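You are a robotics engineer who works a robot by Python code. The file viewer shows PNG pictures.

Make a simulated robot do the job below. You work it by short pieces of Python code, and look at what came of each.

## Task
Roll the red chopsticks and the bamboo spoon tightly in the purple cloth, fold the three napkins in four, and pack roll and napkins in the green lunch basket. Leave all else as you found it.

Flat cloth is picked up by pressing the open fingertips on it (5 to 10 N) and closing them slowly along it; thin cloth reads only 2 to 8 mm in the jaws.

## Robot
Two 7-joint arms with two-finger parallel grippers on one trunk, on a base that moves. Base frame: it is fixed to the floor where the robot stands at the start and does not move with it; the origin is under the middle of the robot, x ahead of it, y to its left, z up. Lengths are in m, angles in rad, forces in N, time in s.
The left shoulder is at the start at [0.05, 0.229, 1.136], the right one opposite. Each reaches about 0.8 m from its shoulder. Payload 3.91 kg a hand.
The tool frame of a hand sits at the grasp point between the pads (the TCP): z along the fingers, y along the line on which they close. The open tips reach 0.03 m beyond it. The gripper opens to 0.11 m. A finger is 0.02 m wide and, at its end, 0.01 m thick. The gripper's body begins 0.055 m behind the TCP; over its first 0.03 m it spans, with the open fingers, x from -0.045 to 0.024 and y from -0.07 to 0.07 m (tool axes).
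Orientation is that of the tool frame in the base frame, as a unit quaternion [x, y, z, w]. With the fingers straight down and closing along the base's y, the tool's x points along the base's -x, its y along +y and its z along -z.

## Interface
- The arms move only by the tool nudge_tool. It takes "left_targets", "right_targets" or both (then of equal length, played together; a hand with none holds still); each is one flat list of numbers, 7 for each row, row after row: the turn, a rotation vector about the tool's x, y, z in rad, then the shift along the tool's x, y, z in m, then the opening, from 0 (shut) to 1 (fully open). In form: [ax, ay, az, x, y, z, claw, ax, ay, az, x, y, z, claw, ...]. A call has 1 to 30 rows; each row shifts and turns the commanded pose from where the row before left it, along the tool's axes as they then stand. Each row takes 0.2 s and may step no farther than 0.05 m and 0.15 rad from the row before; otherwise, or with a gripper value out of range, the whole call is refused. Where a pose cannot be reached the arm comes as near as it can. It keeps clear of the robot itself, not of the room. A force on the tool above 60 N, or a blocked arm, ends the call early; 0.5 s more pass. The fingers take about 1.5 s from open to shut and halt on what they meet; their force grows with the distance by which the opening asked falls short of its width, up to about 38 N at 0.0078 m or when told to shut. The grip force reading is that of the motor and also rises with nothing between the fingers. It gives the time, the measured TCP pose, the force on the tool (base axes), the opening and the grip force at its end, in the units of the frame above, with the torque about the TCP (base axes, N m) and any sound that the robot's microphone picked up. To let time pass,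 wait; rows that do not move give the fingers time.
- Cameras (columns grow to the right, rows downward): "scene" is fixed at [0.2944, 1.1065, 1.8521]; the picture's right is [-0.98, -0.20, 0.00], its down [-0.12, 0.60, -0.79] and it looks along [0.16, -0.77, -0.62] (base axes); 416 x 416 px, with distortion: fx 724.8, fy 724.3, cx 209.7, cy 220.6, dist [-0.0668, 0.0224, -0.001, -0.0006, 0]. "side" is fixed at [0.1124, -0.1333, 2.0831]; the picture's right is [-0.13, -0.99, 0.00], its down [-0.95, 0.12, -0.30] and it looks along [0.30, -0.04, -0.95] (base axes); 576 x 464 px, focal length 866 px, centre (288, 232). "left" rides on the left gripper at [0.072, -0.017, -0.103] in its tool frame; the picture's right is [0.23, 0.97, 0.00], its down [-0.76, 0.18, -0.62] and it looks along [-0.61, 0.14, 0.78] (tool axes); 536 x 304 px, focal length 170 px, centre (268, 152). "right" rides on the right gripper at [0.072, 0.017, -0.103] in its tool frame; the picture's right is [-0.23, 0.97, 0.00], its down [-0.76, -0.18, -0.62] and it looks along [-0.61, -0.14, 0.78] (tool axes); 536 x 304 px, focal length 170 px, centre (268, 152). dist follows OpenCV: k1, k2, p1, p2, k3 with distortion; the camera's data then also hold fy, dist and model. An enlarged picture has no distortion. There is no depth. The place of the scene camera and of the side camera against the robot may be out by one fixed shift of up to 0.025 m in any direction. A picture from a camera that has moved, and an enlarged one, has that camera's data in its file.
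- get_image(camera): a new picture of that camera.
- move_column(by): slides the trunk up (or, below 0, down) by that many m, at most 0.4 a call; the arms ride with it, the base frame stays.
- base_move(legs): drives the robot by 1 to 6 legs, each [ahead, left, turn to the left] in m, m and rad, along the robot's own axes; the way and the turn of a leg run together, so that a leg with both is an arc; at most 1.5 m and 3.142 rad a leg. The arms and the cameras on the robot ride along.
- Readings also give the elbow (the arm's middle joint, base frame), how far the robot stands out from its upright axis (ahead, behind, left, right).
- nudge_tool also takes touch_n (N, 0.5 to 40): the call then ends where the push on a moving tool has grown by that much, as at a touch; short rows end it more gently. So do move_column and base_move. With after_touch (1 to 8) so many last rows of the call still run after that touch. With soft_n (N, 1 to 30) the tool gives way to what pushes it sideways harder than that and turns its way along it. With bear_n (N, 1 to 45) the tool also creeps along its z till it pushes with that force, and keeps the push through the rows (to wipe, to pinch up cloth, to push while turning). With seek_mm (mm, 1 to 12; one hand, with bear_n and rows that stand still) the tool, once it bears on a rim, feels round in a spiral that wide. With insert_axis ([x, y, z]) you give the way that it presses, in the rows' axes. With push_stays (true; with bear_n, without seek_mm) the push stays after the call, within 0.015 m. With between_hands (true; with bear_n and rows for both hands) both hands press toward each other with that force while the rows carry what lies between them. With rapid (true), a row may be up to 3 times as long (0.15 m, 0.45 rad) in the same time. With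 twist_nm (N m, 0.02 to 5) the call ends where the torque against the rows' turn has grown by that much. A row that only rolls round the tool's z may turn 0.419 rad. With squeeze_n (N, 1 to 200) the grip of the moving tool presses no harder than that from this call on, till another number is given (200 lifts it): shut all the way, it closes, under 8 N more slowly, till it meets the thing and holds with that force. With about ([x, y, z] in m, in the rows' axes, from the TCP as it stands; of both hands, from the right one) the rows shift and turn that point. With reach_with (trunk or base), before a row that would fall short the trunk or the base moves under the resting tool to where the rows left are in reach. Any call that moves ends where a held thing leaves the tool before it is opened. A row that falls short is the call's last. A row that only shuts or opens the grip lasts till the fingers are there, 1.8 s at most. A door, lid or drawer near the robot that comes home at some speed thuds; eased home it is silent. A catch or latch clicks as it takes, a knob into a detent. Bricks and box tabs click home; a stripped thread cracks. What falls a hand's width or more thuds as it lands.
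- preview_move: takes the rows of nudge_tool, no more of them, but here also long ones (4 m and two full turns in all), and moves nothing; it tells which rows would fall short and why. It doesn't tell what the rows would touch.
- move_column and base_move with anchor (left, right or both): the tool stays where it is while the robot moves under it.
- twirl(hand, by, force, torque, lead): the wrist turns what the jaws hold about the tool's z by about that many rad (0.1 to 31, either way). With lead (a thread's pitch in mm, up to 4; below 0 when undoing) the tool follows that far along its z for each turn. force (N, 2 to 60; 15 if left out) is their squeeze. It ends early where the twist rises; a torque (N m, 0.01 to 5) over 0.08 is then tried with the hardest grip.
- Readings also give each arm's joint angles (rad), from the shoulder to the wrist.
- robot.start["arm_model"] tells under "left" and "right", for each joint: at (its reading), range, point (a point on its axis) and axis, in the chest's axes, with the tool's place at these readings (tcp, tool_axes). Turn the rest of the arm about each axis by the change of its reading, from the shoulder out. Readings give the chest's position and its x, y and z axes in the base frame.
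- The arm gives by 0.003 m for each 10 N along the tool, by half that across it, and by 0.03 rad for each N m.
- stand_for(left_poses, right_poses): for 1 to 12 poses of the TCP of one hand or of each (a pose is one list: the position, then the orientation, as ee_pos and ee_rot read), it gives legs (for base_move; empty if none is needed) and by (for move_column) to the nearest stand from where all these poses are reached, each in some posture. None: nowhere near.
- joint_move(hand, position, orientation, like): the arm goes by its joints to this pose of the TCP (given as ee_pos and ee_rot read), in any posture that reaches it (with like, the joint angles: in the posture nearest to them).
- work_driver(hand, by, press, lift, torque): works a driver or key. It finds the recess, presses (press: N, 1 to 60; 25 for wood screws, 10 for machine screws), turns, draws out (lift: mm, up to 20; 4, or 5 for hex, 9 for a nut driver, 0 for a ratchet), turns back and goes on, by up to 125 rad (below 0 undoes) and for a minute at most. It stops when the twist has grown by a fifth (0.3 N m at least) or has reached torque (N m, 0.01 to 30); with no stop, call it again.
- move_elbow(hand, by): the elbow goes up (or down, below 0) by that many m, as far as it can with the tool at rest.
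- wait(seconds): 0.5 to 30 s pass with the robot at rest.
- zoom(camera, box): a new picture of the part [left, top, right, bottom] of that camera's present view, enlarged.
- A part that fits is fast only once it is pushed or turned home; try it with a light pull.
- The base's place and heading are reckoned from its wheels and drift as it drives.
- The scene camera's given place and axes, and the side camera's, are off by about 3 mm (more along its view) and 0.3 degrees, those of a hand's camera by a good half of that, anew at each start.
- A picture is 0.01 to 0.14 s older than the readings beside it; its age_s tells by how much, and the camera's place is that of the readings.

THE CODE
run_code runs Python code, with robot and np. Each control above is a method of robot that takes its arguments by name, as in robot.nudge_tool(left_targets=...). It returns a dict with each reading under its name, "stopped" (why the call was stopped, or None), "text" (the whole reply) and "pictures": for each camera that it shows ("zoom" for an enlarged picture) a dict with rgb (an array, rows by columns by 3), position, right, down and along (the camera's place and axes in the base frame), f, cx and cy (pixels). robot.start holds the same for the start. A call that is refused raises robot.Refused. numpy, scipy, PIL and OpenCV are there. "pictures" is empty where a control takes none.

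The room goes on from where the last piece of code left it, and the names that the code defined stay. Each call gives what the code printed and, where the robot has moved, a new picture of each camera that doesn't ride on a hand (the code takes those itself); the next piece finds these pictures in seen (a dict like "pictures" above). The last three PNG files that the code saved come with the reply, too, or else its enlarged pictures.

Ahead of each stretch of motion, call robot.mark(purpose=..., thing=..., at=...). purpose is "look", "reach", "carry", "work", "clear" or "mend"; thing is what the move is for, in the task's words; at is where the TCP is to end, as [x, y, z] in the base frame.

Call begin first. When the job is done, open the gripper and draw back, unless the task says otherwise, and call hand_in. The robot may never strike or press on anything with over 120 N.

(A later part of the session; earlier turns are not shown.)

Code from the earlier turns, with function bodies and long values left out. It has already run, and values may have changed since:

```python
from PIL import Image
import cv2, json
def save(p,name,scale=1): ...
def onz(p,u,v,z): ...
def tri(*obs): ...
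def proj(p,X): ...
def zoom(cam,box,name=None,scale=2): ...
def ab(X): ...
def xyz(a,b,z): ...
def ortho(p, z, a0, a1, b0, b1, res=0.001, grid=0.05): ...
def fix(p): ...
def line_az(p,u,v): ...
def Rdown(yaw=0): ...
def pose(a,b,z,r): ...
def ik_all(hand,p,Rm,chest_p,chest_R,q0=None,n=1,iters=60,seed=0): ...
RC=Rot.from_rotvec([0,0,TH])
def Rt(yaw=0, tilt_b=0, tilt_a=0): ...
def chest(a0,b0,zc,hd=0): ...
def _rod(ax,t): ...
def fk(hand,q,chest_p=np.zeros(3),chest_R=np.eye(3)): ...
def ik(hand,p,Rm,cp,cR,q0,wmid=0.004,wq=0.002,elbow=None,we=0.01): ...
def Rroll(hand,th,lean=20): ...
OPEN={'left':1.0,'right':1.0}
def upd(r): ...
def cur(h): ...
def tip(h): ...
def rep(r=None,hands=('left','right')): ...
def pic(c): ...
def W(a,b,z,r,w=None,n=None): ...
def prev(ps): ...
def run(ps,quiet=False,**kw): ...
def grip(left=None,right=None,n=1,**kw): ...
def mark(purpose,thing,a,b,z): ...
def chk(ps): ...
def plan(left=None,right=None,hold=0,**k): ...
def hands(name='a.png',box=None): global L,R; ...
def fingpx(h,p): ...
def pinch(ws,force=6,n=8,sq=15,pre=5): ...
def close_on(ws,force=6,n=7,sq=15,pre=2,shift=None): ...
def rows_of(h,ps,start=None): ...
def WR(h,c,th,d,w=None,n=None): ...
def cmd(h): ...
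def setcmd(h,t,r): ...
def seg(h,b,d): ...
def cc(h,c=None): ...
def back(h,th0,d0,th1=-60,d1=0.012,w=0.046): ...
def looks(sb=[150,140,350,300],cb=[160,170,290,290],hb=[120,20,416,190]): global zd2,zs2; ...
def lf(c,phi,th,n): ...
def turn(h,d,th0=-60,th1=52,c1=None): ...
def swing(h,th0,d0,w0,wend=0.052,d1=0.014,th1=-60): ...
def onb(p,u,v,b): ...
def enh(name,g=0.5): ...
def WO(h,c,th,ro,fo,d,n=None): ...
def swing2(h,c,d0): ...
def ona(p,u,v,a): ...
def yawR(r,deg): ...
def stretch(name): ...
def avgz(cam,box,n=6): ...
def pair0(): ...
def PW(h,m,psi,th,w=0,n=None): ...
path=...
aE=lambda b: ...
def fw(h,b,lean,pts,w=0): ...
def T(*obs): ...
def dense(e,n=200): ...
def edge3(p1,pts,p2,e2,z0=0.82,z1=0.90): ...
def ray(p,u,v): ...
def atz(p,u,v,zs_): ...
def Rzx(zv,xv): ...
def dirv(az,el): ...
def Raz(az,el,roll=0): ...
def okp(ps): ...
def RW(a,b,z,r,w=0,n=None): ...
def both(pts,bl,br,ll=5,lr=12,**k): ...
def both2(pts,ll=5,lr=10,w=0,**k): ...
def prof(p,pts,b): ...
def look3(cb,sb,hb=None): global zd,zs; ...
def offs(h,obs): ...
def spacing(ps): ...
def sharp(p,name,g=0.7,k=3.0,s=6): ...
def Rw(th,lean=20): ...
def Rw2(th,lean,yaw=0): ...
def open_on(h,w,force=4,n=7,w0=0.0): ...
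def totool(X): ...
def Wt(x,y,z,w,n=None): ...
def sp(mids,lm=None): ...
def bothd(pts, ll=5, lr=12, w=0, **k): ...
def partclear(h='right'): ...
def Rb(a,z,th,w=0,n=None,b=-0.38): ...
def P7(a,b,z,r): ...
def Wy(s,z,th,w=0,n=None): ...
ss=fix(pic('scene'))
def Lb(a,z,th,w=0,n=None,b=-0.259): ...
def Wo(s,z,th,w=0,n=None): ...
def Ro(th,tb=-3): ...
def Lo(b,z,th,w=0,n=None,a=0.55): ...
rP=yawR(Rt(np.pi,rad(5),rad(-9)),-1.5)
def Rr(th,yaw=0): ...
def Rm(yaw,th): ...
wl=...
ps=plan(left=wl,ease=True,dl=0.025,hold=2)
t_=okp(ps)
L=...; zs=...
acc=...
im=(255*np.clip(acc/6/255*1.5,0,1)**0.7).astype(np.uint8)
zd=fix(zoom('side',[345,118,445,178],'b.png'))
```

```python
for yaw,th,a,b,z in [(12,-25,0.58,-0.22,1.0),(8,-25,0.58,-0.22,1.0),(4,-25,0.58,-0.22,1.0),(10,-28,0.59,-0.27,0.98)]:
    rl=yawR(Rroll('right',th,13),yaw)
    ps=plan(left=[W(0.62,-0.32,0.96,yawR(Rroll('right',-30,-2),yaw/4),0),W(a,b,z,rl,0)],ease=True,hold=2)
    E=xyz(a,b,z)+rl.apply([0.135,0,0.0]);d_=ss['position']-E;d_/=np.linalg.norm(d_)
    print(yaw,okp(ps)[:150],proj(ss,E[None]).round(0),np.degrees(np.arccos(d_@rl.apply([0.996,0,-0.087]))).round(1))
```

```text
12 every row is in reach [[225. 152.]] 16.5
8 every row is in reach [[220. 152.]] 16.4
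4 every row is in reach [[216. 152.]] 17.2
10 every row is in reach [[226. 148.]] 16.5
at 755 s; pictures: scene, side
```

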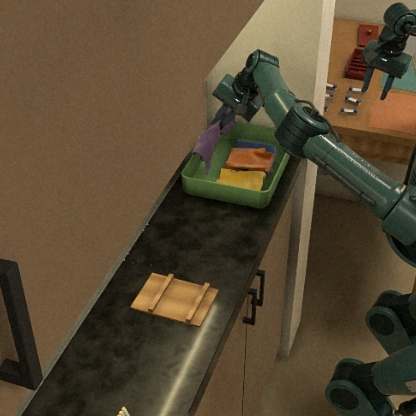

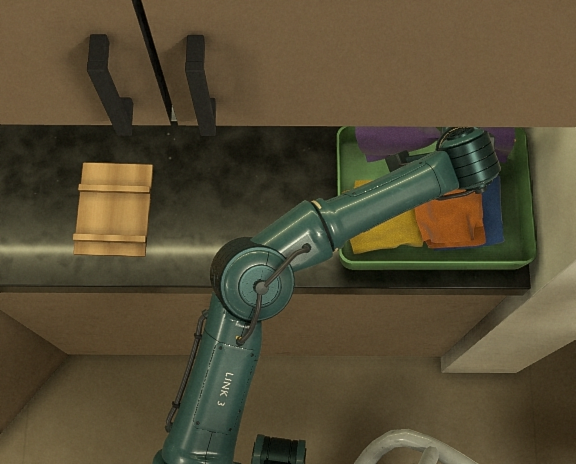

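```python
mark('look','roll',0.578,-0.279,1.005)
rl=yawR(Rroll('right',-28,13),8)
ps=plan(left=[W(0.59,-0.27,0.98,rl,0)],ease=True,hold=2,N=8)
t_=okp(ps);print(t_[:100])
if t_.startswith('every'):
    r=run(ps)
    zz=avgz('scene',[200,130,245,175],n=6)
    im=(255*np.clip(zz['rgb']/255*1.5,0,1)**0.7).astype(np.uint8)
    Image.fromarray(cv2.resize(im,None,fx=2.3,fy=2.3,interpolation=cv2.INTER_CUBIC)).save('c.png')
    zd=fix(zoom('side',[300,110,540,290],'b.png'));enh('b.png',0.85)
```

```text
every row is in reach
t 756.8 stopped: None
  left tip [ 0.59   -0.2698  0.9805] x [-0.24  0.95  0.2 ] z [ 0.42  0.29 -0.86] w 0.0088 gf 13.2 F [-1.1, -0.6, -1.7] 
      q [2.12, -0.08, -1.99, 0.96, -1.4, 1.62, 2.87] elbow [ 0.35 -0.07  1.16]
   ["left joints allow a turn about the tool's z of: [5.76, -0.175]"]
at 757 s; pictures: scene, side, c.png, b.png
```

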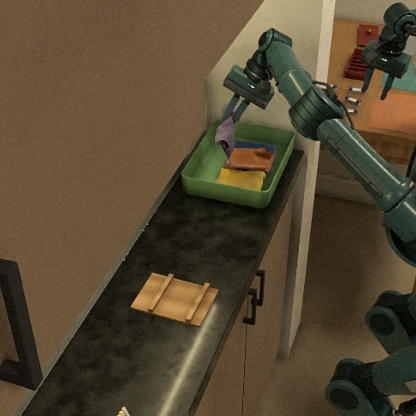

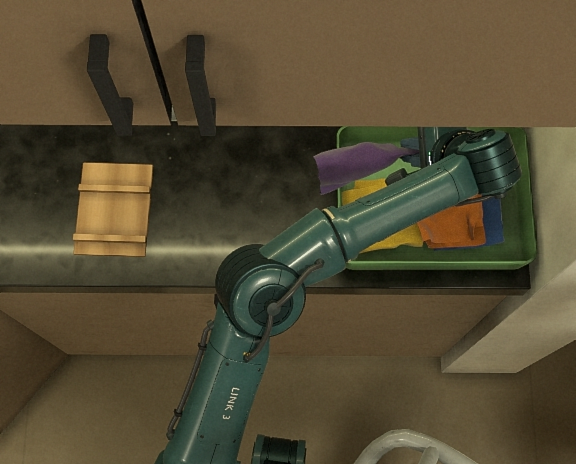

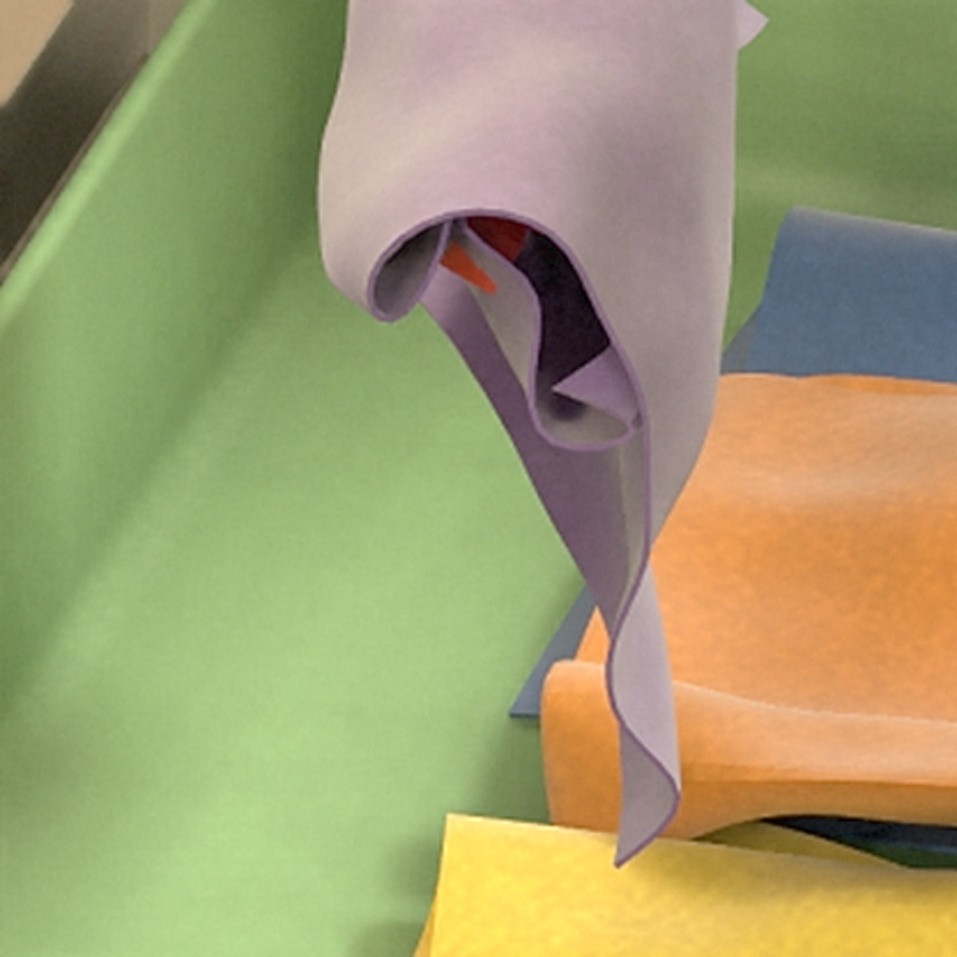

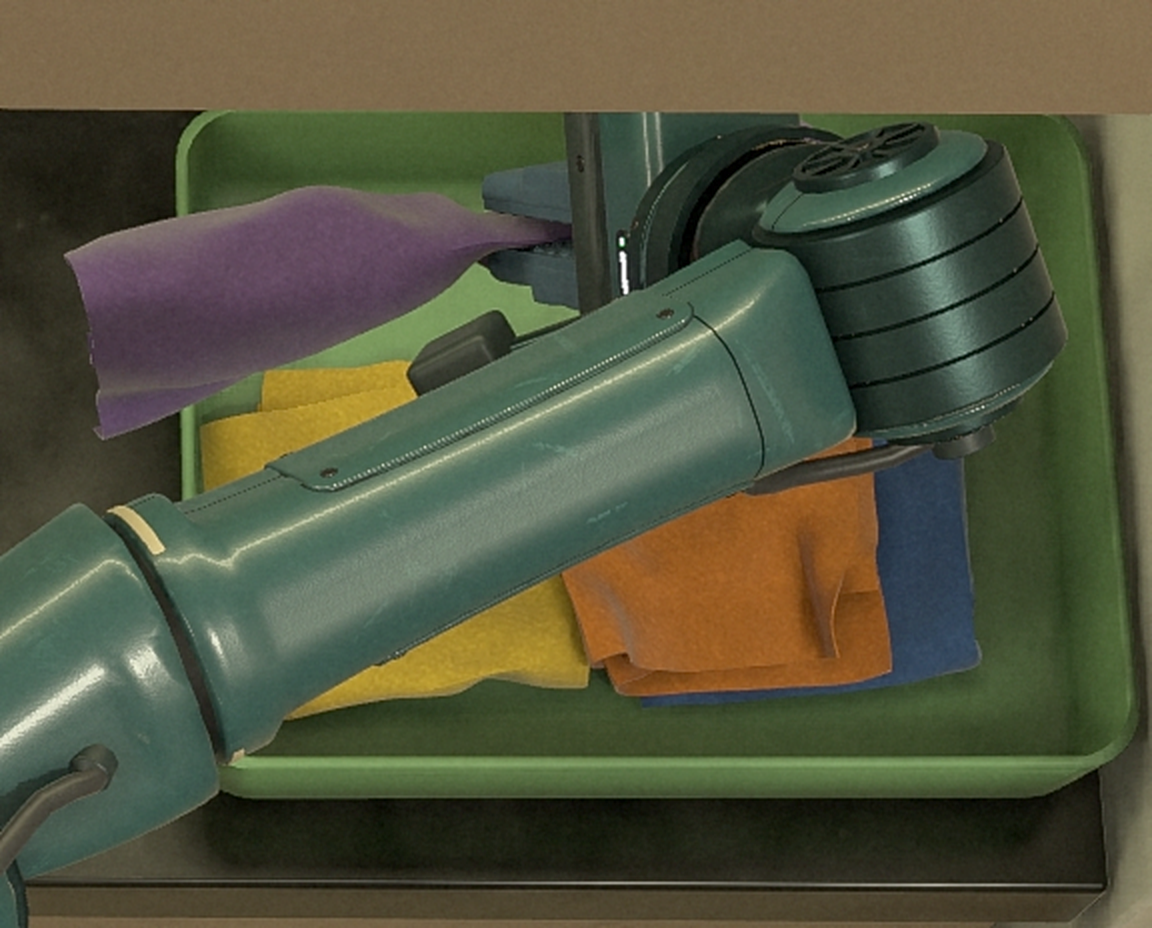

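```python
import inspect
rep()
pb=fix(zoom('side',[325,110,550,290],'b.png'))
pc=fix(zoom('scene',[180,90,290,200],'c.png'))
pl=pic('left')
```

```text
t 756.8 stopped: None
  left tip [ 0.59   -0.2698  0.9805] x [-0.24  0.95  0.2 ] z [ 0.42  0.29 -0.86] w 0.0088 gf 13.2 F [-1.1, -0.6, -1.7] 
      q [2.12, -0.08, -1.99, 0.96, -1.4, 1.62, 2.87] elbow [ 0.35 -0.07  1.16]
  right tip [ 0.2902 -0.5675  0.9609] x [ 0.21  0.98 -0.03] z [ 0.16 -0.07 -0.98] w 0.0409 gf 0.1 F [0.8, 0.4, -0.2] 
      q [2.5, 1.25, -1.99, 2.14, -1.24, 1.73, -0.7] elbow [ 0.02 -0.72  1.1 ]
   ["left joints allow a turn about the tool's z of: [5.76, -0.175]"]
at 757 s; pictures: b.png, c.png
```

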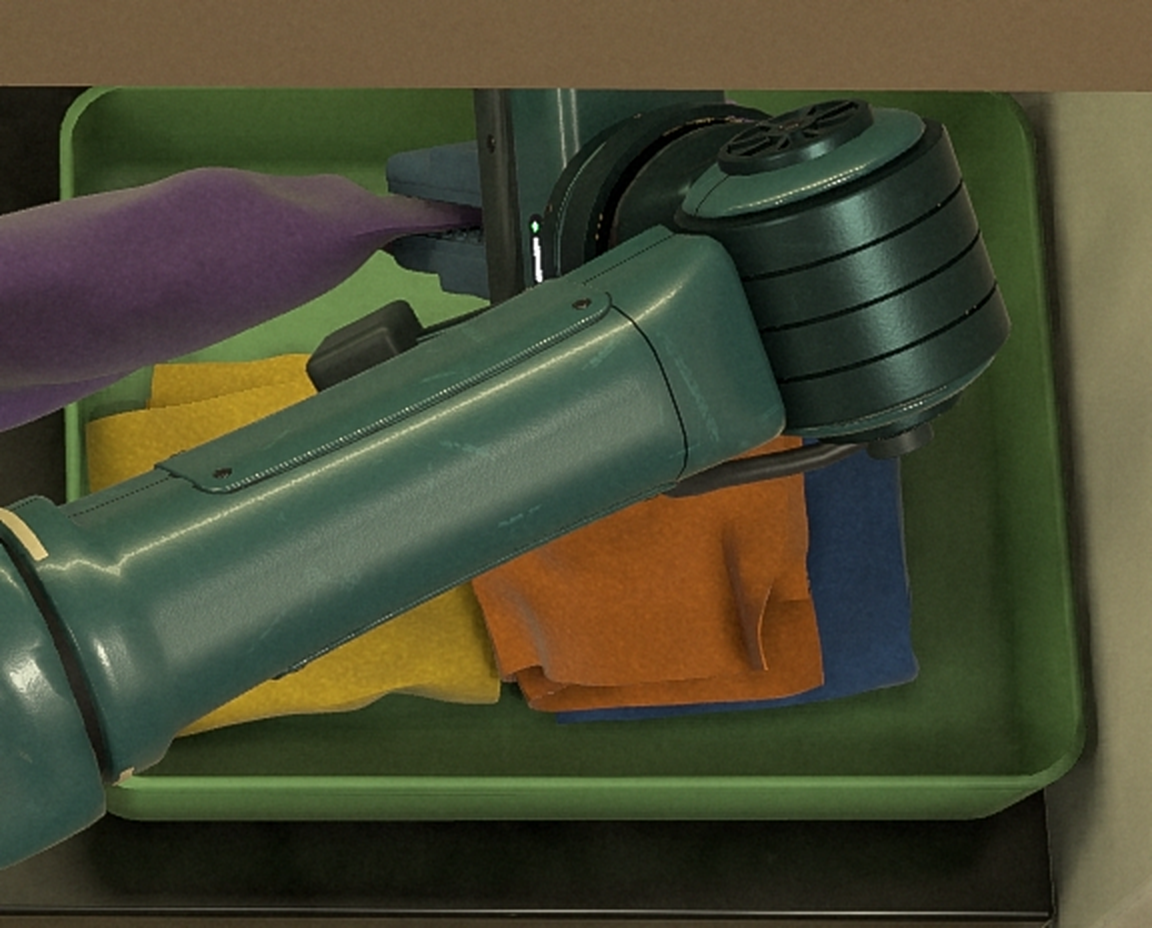

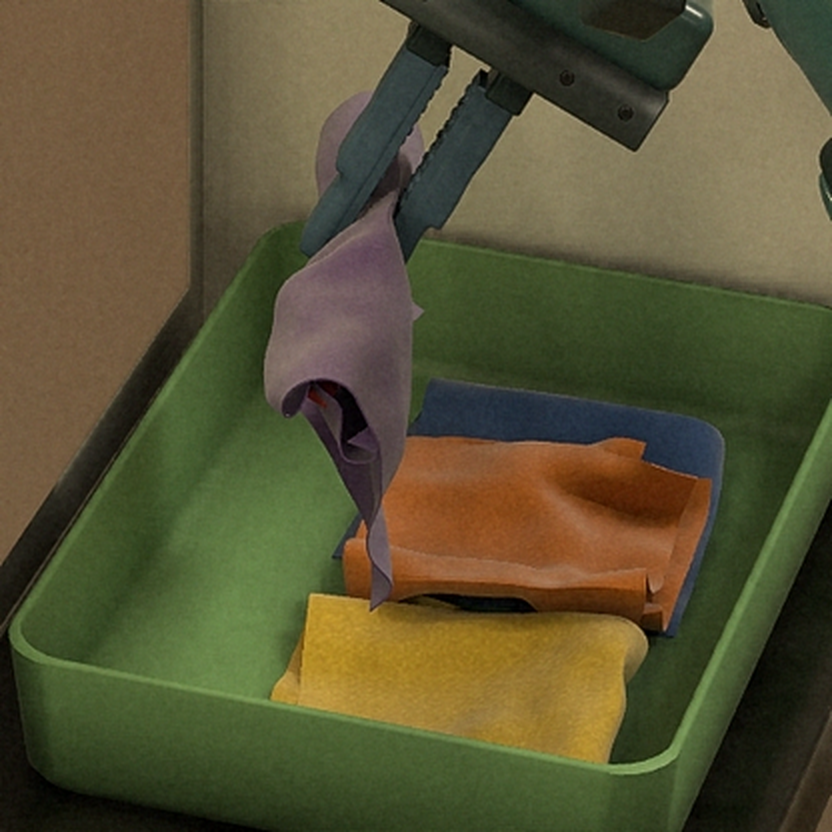

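```python
pe=fix(zoom('scene',[205,125,245,175],'e.png'))
```

```text
at 757 s; pictures: e.png
```

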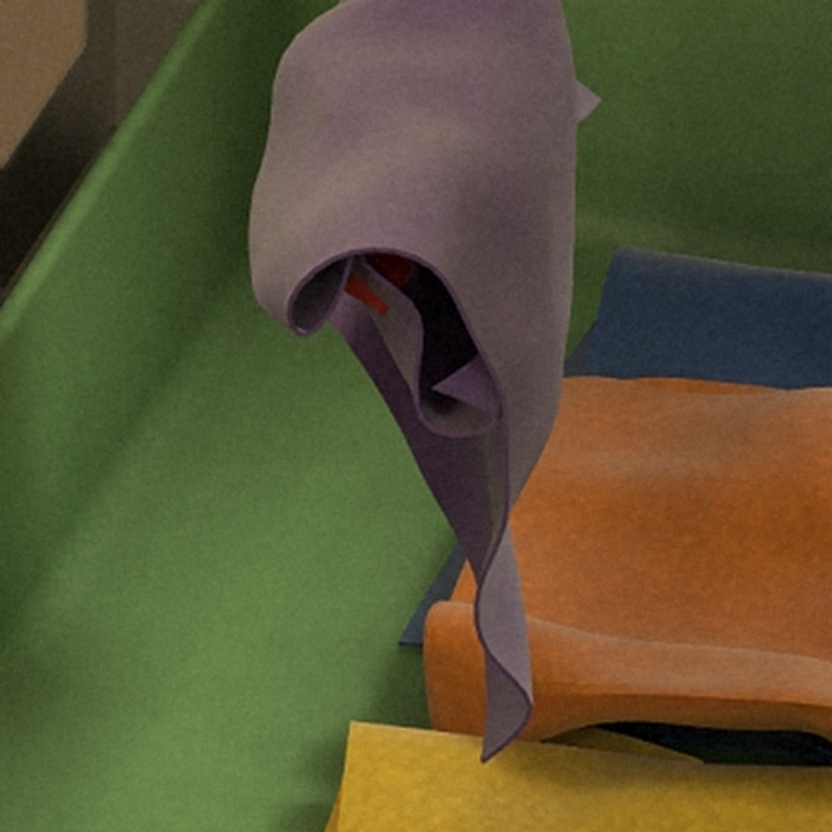

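```python
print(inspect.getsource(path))
for th in(-40,-48,-55):
    ps=plan(left=[W(0.63,-0.335,0.95,Rr(th*0.5-15),0.0),W(0.648,-0.345,0.912,Rr(th),0.0)])
    print(th,len(ps['left']),okp(ps))
print(OPEN)
```

```text
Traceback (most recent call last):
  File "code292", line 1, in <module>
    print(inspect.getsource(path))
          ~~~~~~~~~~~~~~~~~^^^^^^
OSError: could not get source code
at 757 s; pictures: none, as the robot has not moved
```

```python
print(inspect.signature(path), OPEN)
for th in(-40,-48,-55):
    ps=plan(left=[W(0.648,-0.345,0.912,Rr(th))])
    print(th,len(ps['left']),okp(ps))
    print([ (ab(p[0]).round(3).tolist(),round(p[2],4)) for p in ps['left']])
```

```text
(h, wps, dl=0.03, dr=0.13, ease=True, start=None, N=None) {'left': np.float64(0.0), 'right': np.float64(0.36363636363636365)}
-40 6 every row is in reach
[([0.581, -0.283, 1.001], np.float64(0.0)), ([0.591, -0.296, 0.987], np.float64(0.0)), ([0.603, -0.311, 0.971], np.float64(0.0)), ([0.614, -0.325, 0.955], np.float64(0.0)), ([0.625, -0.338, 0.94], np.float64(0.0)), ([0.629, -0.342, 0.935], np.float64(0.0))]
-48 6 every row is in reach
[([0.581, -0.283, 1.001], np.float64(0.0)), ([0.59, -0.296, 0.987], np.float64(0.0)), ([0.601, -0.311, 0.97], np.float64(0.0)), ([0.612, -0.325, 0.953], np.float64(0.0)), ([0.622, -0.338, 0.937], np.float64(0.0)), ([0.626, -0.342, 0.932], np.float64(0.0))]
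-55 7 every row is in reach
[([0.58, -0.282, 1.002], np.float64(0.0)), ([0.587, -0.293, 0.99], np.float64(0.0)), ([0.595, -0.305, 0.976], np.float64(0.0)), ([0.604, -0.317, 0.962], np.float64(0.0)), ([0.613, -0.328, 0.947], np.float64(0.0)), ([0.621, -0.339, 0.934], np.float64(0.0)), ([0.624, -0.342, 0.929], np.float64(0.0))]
at 757 s; pictures: scene, side
```

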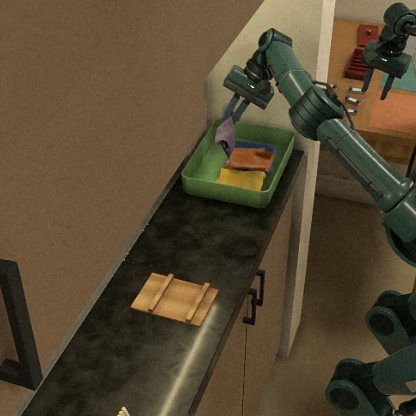

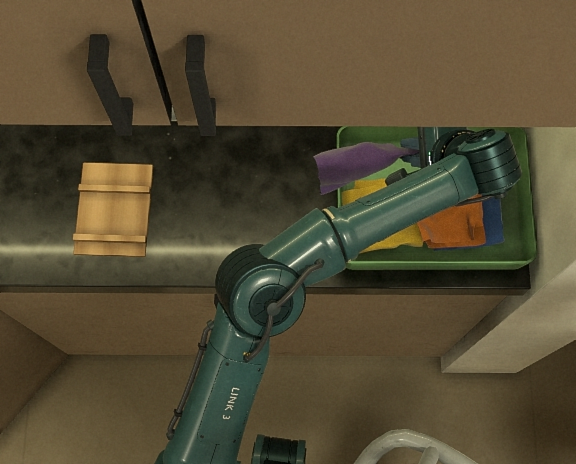

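```python
mark('carry','roll of purple cloth',0.630,-0.345,0.868)
ps=plan(left=[W(0.628,-0.335,0.952,Rroll('right',-40,0)),W(0.648,-0.345,0.908,Rr(-48))],dl=0.02,dr=0.1)
print(len(ps['left']),okp(ps))
r=run(ps)
pc=fix(zoom('scene',[180,100,270,190],'c.png'))
pb=fix(zoom('side',[325,110,550,290],'b.png'))
pl=pic('left');save(pl,'l.png',2)
```

```text
9 every row is in reach
t 759.1 stopped: None
  left tip [ 0.6481 -0.3444  0.9079] x [ 0.06  1.   -0.06] z [ 0.74 -0.08 -0.67] w 0.0088 gf 13.8 F [-1.4, -1.7, -2.4] 
      q [1.75, 0.06, -1.7, 1.21, -2.18, 1.28, 3.01] elbow [ 0.4  -0.04  1.06]
   ["left joints allow a turn about the tool's z of: [6.109, 0.0]"]
at 759 s; pictures: scene, side, c.png, b.png, l.png
```

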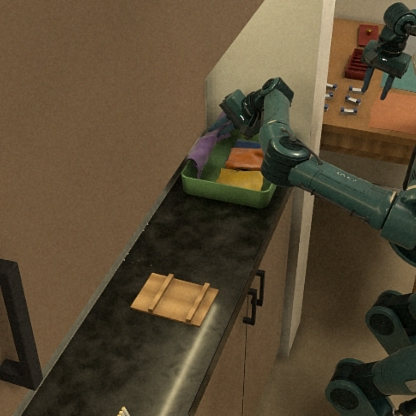

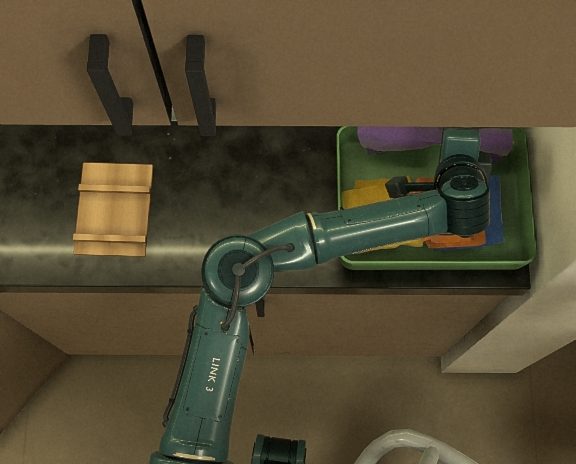

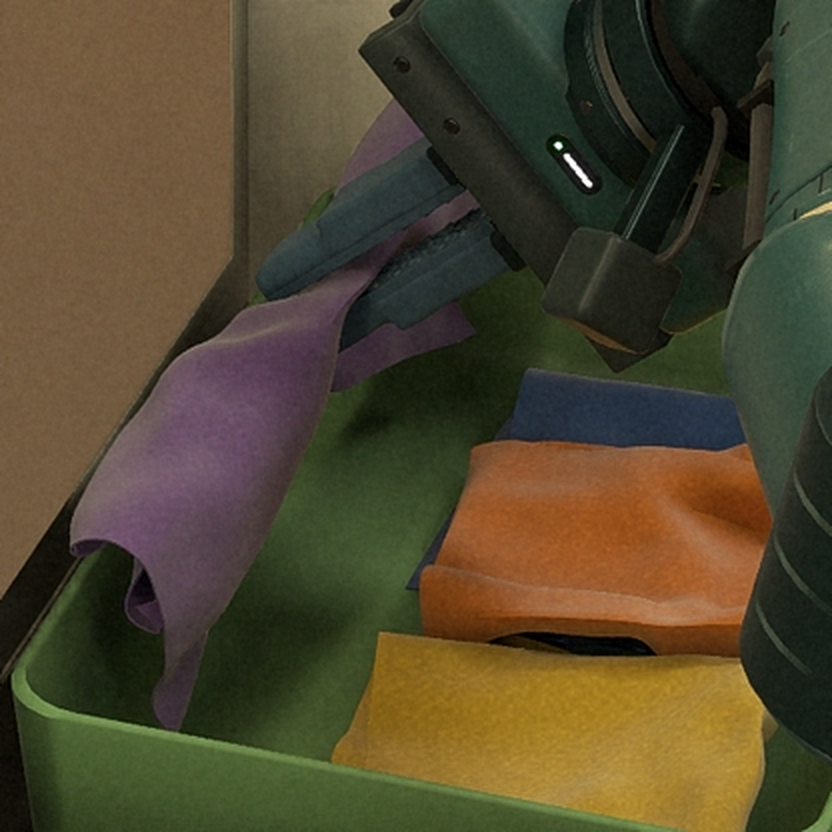

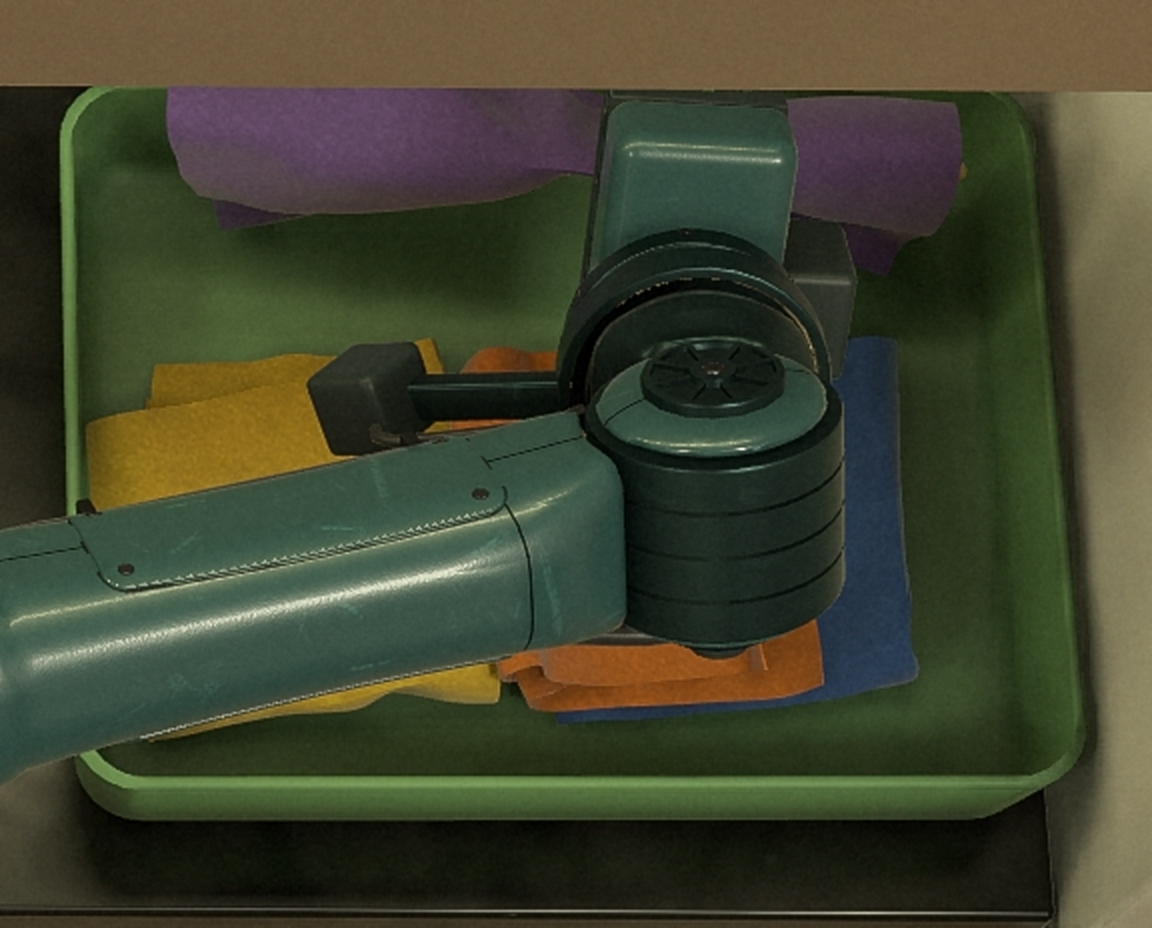

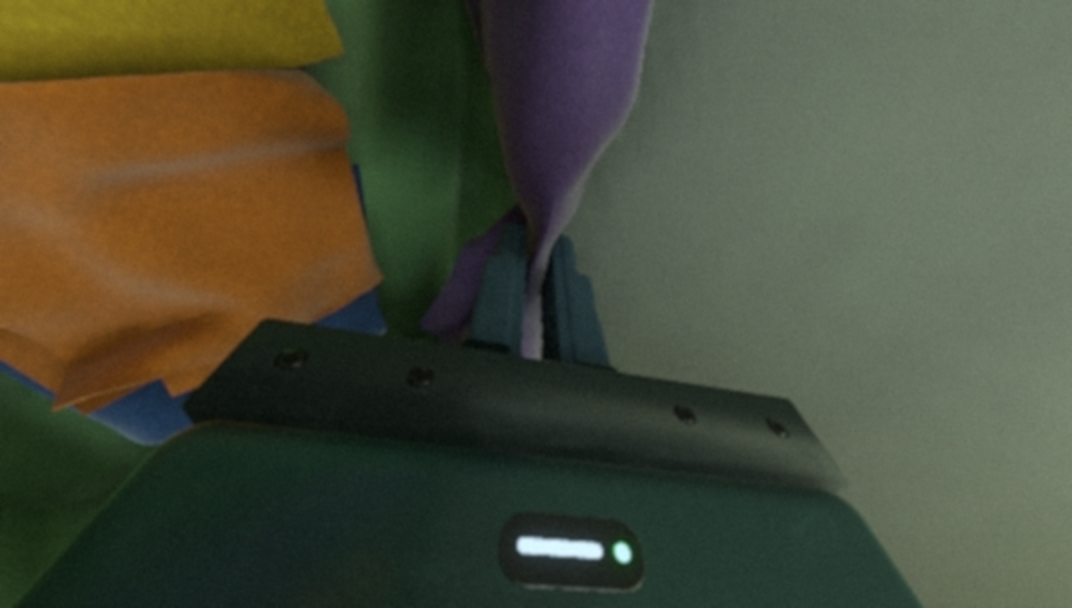

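```python
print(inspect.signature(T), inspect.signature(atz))
print('far tail',T((pc,172,728),(pb,220,229)))
print('bowl tail',T((pc,474,335),(pb,886,276)))
print('bowl tail (hand)',T((pc,474,335),(pl,423,326)))
for z in(0.89,0.90,0.91):
    print(z,'far end wall side',atz(pc,72,550,z),'tube bottom',atz(pc,148,630,z-0.02),' side far end',atz(pb,168,120,z),'side bowl end',atz(pb,962,170,z+0.02))
for nm,(u,v) in dict(y1=(152,364),y2=(430,339),o1=(478,349),b1=(895,340)).items():
    print(nm,atz(pb,u,v,0.836))
```

```text
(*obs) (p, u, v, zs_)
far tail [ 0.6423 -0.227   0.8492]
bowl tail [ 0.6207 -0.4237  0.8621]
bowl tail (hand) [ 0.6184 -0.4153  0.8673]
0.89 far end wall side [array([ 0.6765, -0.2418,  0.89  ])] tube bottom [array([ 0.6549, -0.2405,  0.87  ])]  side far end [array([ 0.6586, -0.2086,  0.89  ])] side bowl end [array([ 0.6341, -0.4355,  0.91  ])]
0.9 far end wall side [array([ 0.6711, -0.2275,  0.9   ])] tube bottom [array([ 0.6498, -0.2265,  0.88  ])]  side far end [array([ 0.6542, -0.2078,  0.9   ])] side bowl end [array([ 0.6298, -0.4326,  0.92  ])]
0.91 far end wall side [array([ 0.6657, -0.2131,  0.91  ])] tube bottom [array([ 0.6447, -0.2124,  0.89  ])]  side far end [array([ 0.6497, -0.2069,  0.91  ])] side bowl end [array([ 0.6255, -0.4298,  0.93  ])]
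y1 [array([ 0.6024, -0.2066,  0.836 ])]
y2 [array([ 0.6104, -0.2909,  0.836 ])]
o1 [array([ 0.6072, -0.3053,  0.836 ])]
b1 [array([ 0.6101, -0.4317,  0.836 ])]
at 759 s; pictures: none, as the robot has not moved
```

```python
for th,ln,yw in[(-46,0,0),(-46,0,2),(-44,1,2),(-42,1,3),(-42,2,3)]:
    R1=yawR(Rroll('right',th,ln),yw)
    ps=plan(left=[W(0.650,-0.345,0.872,R1)],dl=0.012)
    print(th,ln,yw,ab(R1.as_matrix()[:,0]).round(3),okp(ps)[:300])
print(ab(cur('left')[1].as_matrix()[:,0]).round(3))
```

```text
-46 0 0 [-0.  1. -0.] every row is in reach
-46 0 2 [-0.035  0.999 -0.   ] every row is in reach
-44 1 2 [-0.047  0.999  0.013] every row is in reach
-42 1 3 [-0.064  0.998  0.013] every row is in reach
-42 2 3 [-0.076  0.997  0.026] every row is in reach
[ 0.062  0.996 -0.057]
at 759 s; pictures: scene, side
```

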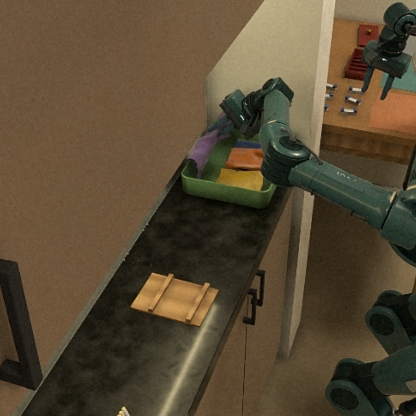

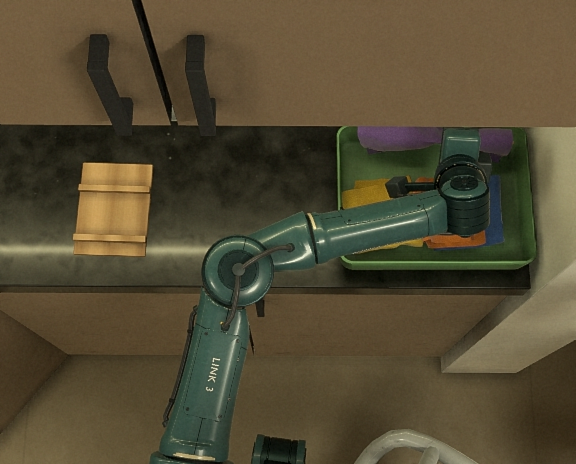

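```python
mark('carry','roll of purple cloth',0.624,-0.345,0.886)
ps=plan(left=[W(0.653,-0.345,0.879,Rroll('right',-46,0)),W(0.645,-0.345,0.866,Rroll('right',-45,0))],dl=0.008,dr=0.05)
print(len(ps['left']),okp(ps))
r=run(ps)
pc=fix(zoom('scene',[180,100,270,190],'c.png'))
pb=fix(zoom('side',[325,110,550,290],'b.png'))
pl=pic('left');save(pl,'l.png',2)
```

```text
8 every row is in reach
t 761.2 stopped: None
  left tip [ 0.6453 -0.3451  0.8654] x [0. 1. 0.] z [ 0.71 -0.   -0.71] w 0.0088 gf 13.6 F [-0.9, -1.5, -2.2] 
      q [1.69, -0.01, -1.73, 1.12, -2.18, 1.32, 3.02] elbow [ 0.39 -0.06  1.04]
   ["left joints allow a turn about the tool's z of: [6.109, 0.0]"]
at 761 s; pictures: scene, side, c.png, b.png, l.png
```

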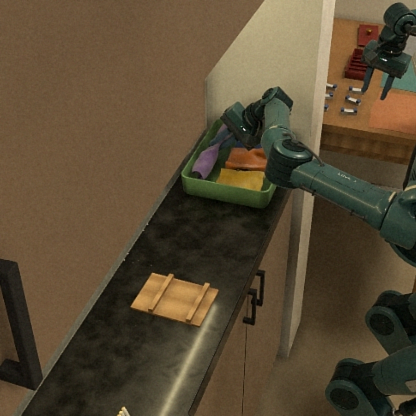

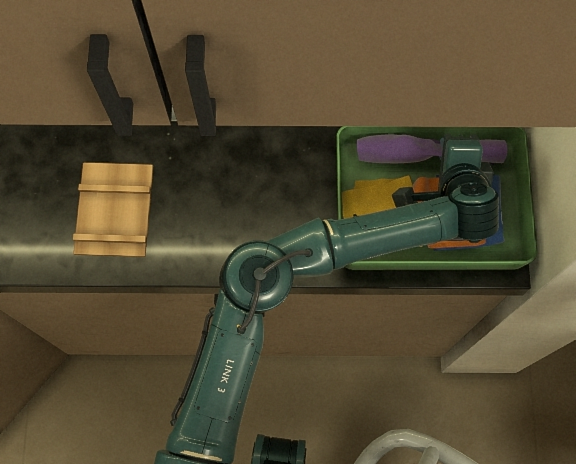

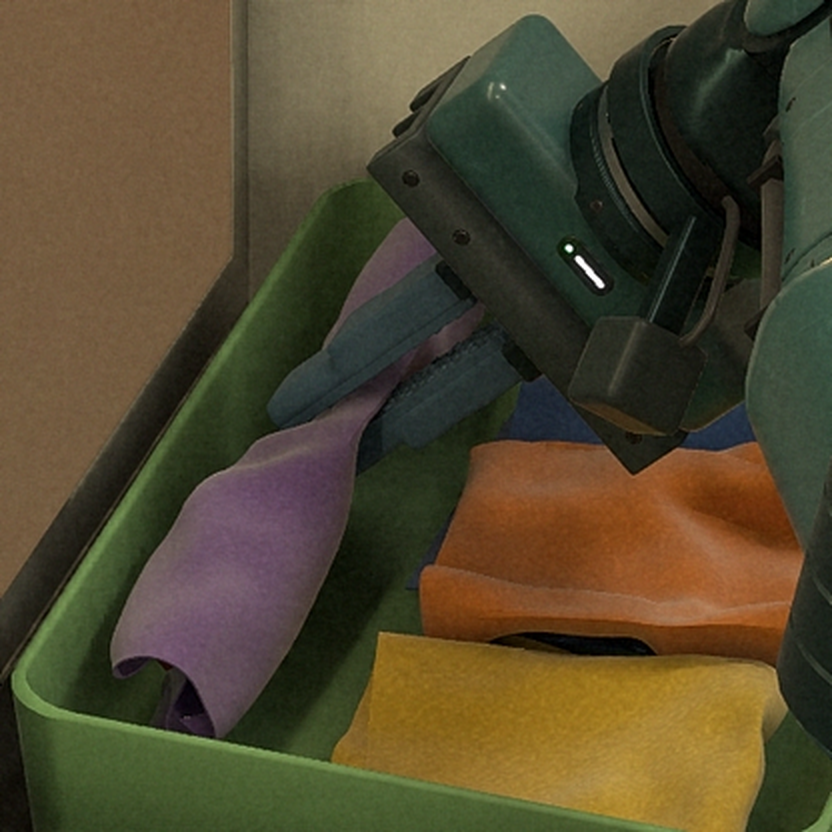

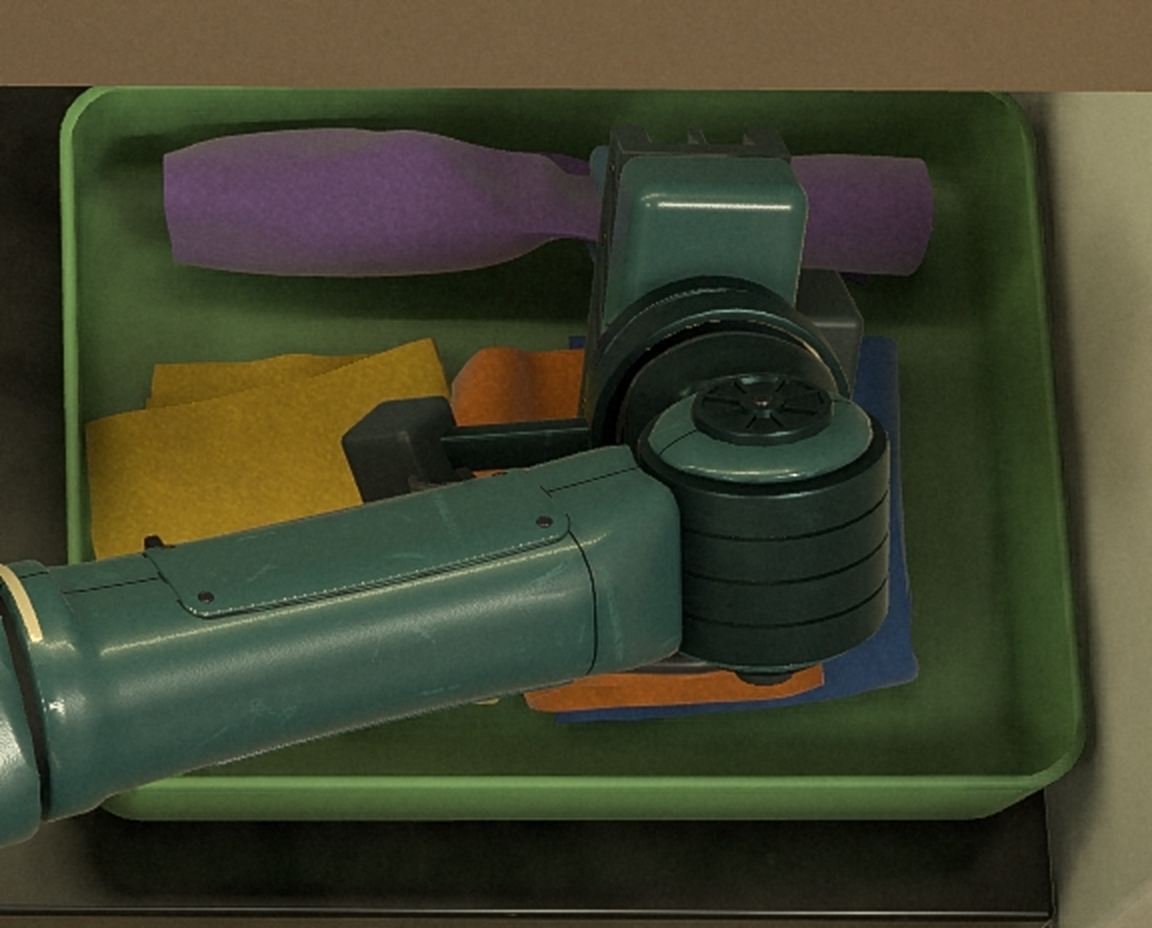

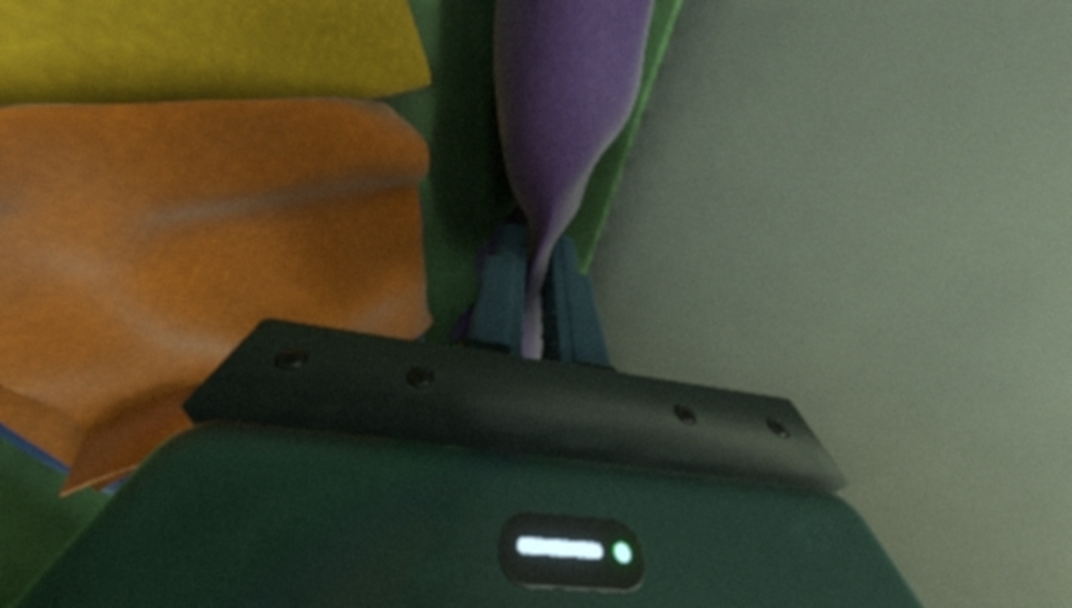

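```python
mark('carry','roll of purple cloth',0.612,-0.345,0.870)
ps=plan(left=[W(0.633,-0.345,0.857,Rroll('right',-42,-1)),W(0.629,-0.345,0.846,Rroll('right',-34,-3))],dl=0.006,dr=0.04)
print(len(ps['left']),okp(ps))
r=run(ps,touch_n=5)
pc=fix(zoom('scene',[180,100,270,190],'c.png'))
pb=fix(zoom('side',[325,110,550,290],'b.png'))
pl=pic('left');save(pl,'l.png',2)
```

```text
8 every row is in reach
t 763.3 stopped: None
  left tip [ 0.6283 -0.3462  0.8457] x [ 0.03  1.   -0.04] z [ 0.56 -0.05 -0.83] w 0.0088 gf 12.9 F [-1.0, -1.2, -2.0] 
      q [1.65, 0.02, -1.63, 1.09, -2.04, 1.34, 2.9] elbow [ 0.4  -0.05  1.03]
   ["left joints allow a turn about the tool's z of: [5.934, -0.175]"]
at 763 s; pictures: scene, side, c.png, b.png, l.png
```

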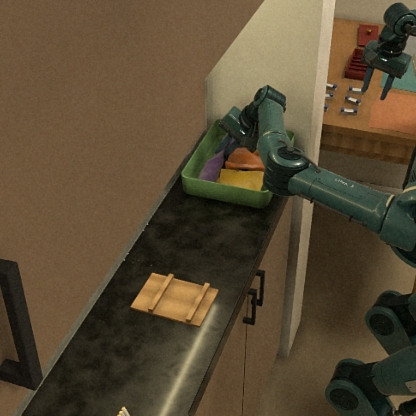

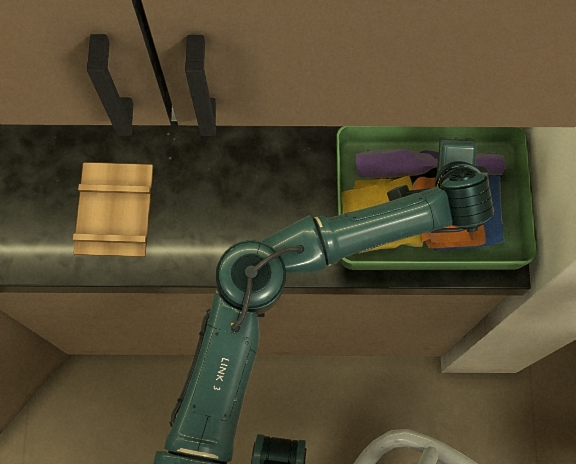

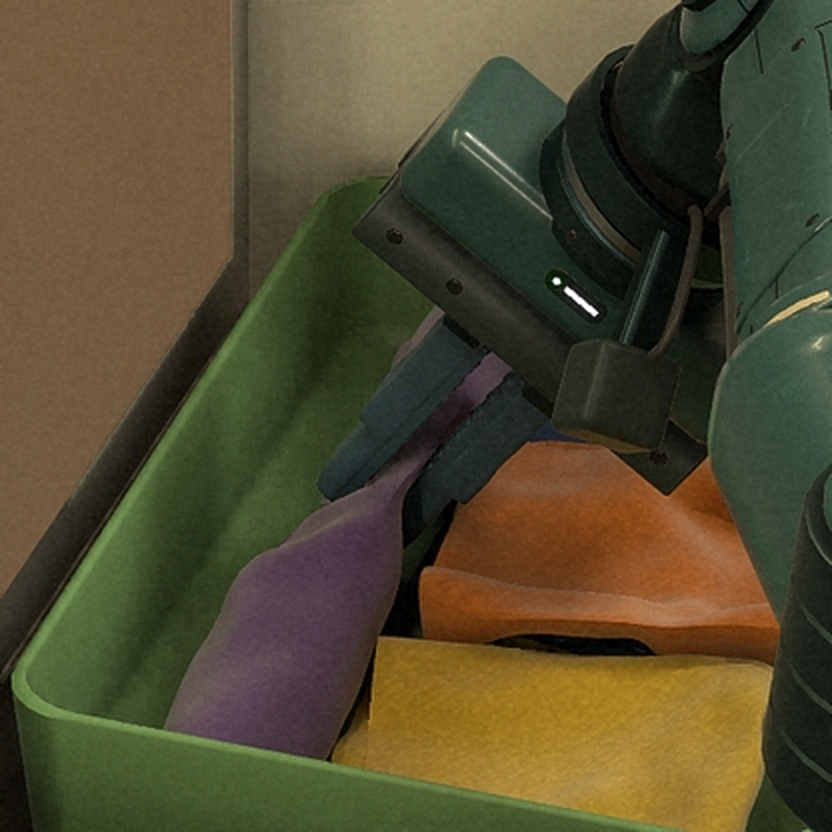

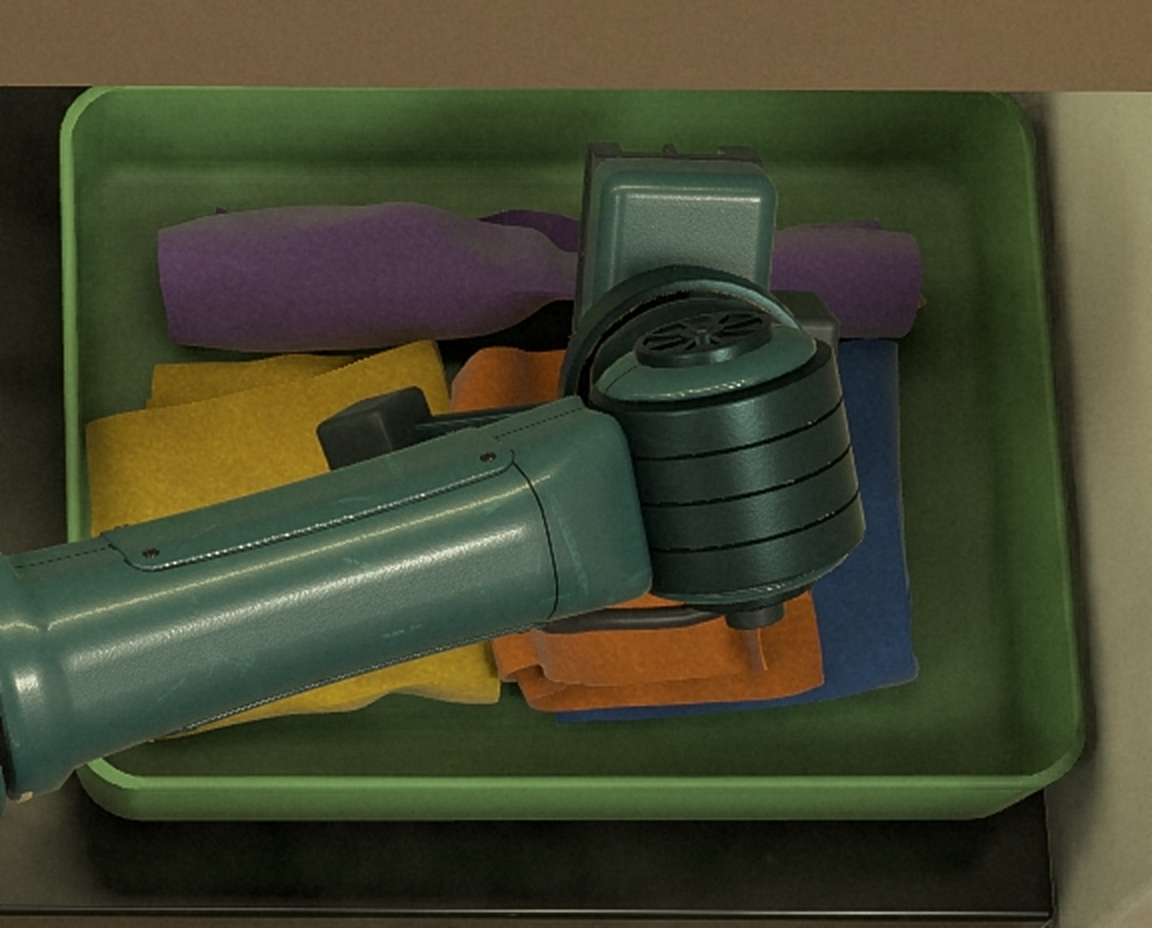

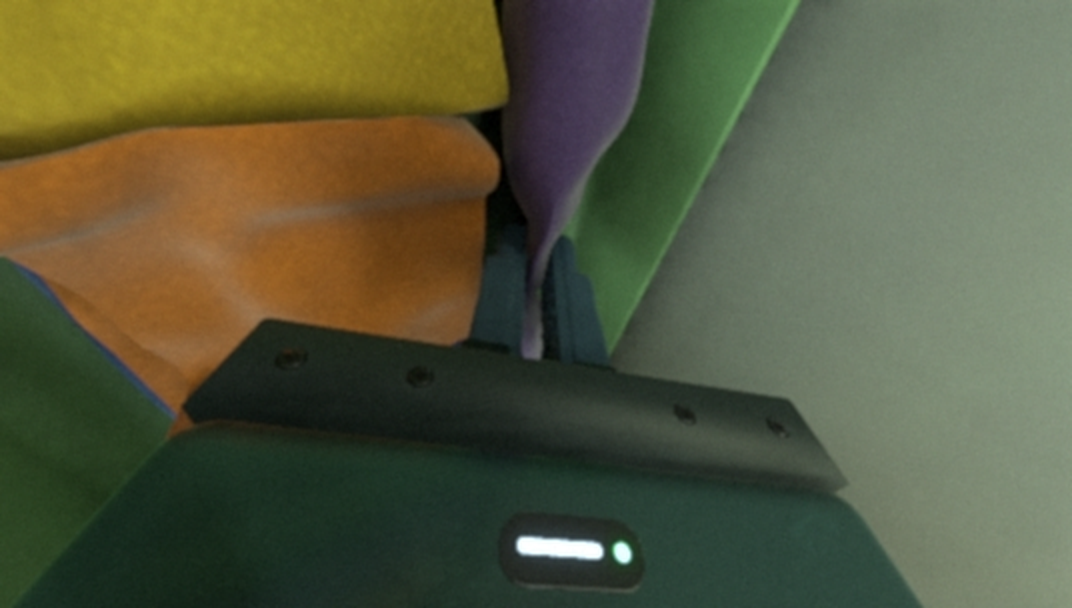

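```python
for th in(-22,-18,-14):
    ps=plan(left=[W(0.634,-0.346,0.840,Rroll('right',th,-3))],dl=0.006,dr=0.05)
    print(th,len(ps['left']),okp(ps)[:300])
```

```text
-22 6 every row is in reach
-18 8 every row is in reach
-14 9 every row is in reach
at 763 s; pictures: scene, side
```

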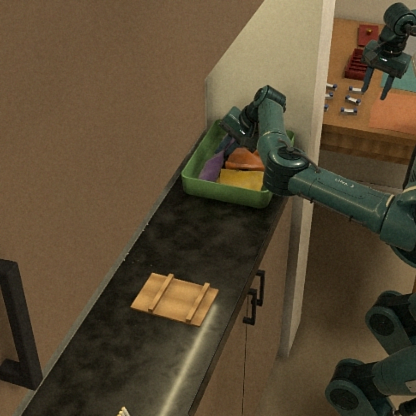

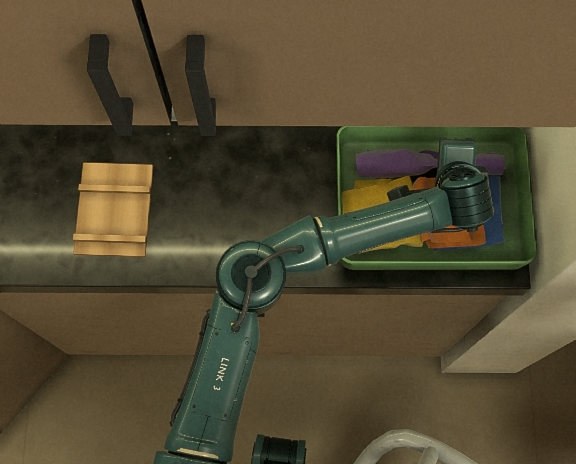

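```python
mark('carry','roll of purple cloth',0.627,-0.345,0.867)
ps=plan(left=[W(0.634,-0.346,0.838,Rroll('right',-14,-3))],dl=0.006,dr=0.06)
r=run(ps,touch_n=5)
pc=fix(zoom('scene',[180,100,270,190],'c.png'))
pb=fix(zoom('side',[325,110,550,290],'b.png'))
pl=pic('left');save(pl,'l.png',2)
```

```text
t 765.3 stopped: None
  left tip [ 0.634  -0.3453  0.8383] x [ 0.01  1.   -0.05] z [ 0.24 -0.05 -0.97] w 0.0088 gf 13.1 F [-0.8, -0.2, 1.2] 
      q [1.63, -0.21, -1.48, 0.45, -1.76, 1.46, 2.43] elbow [ 0.37 -0.12  1.03]
   ["left joints allow a turn about the tool's z of: [5.411, -0.524]"]
at 765 s; pictures: scene, side, c.png, b.png, l.png
```

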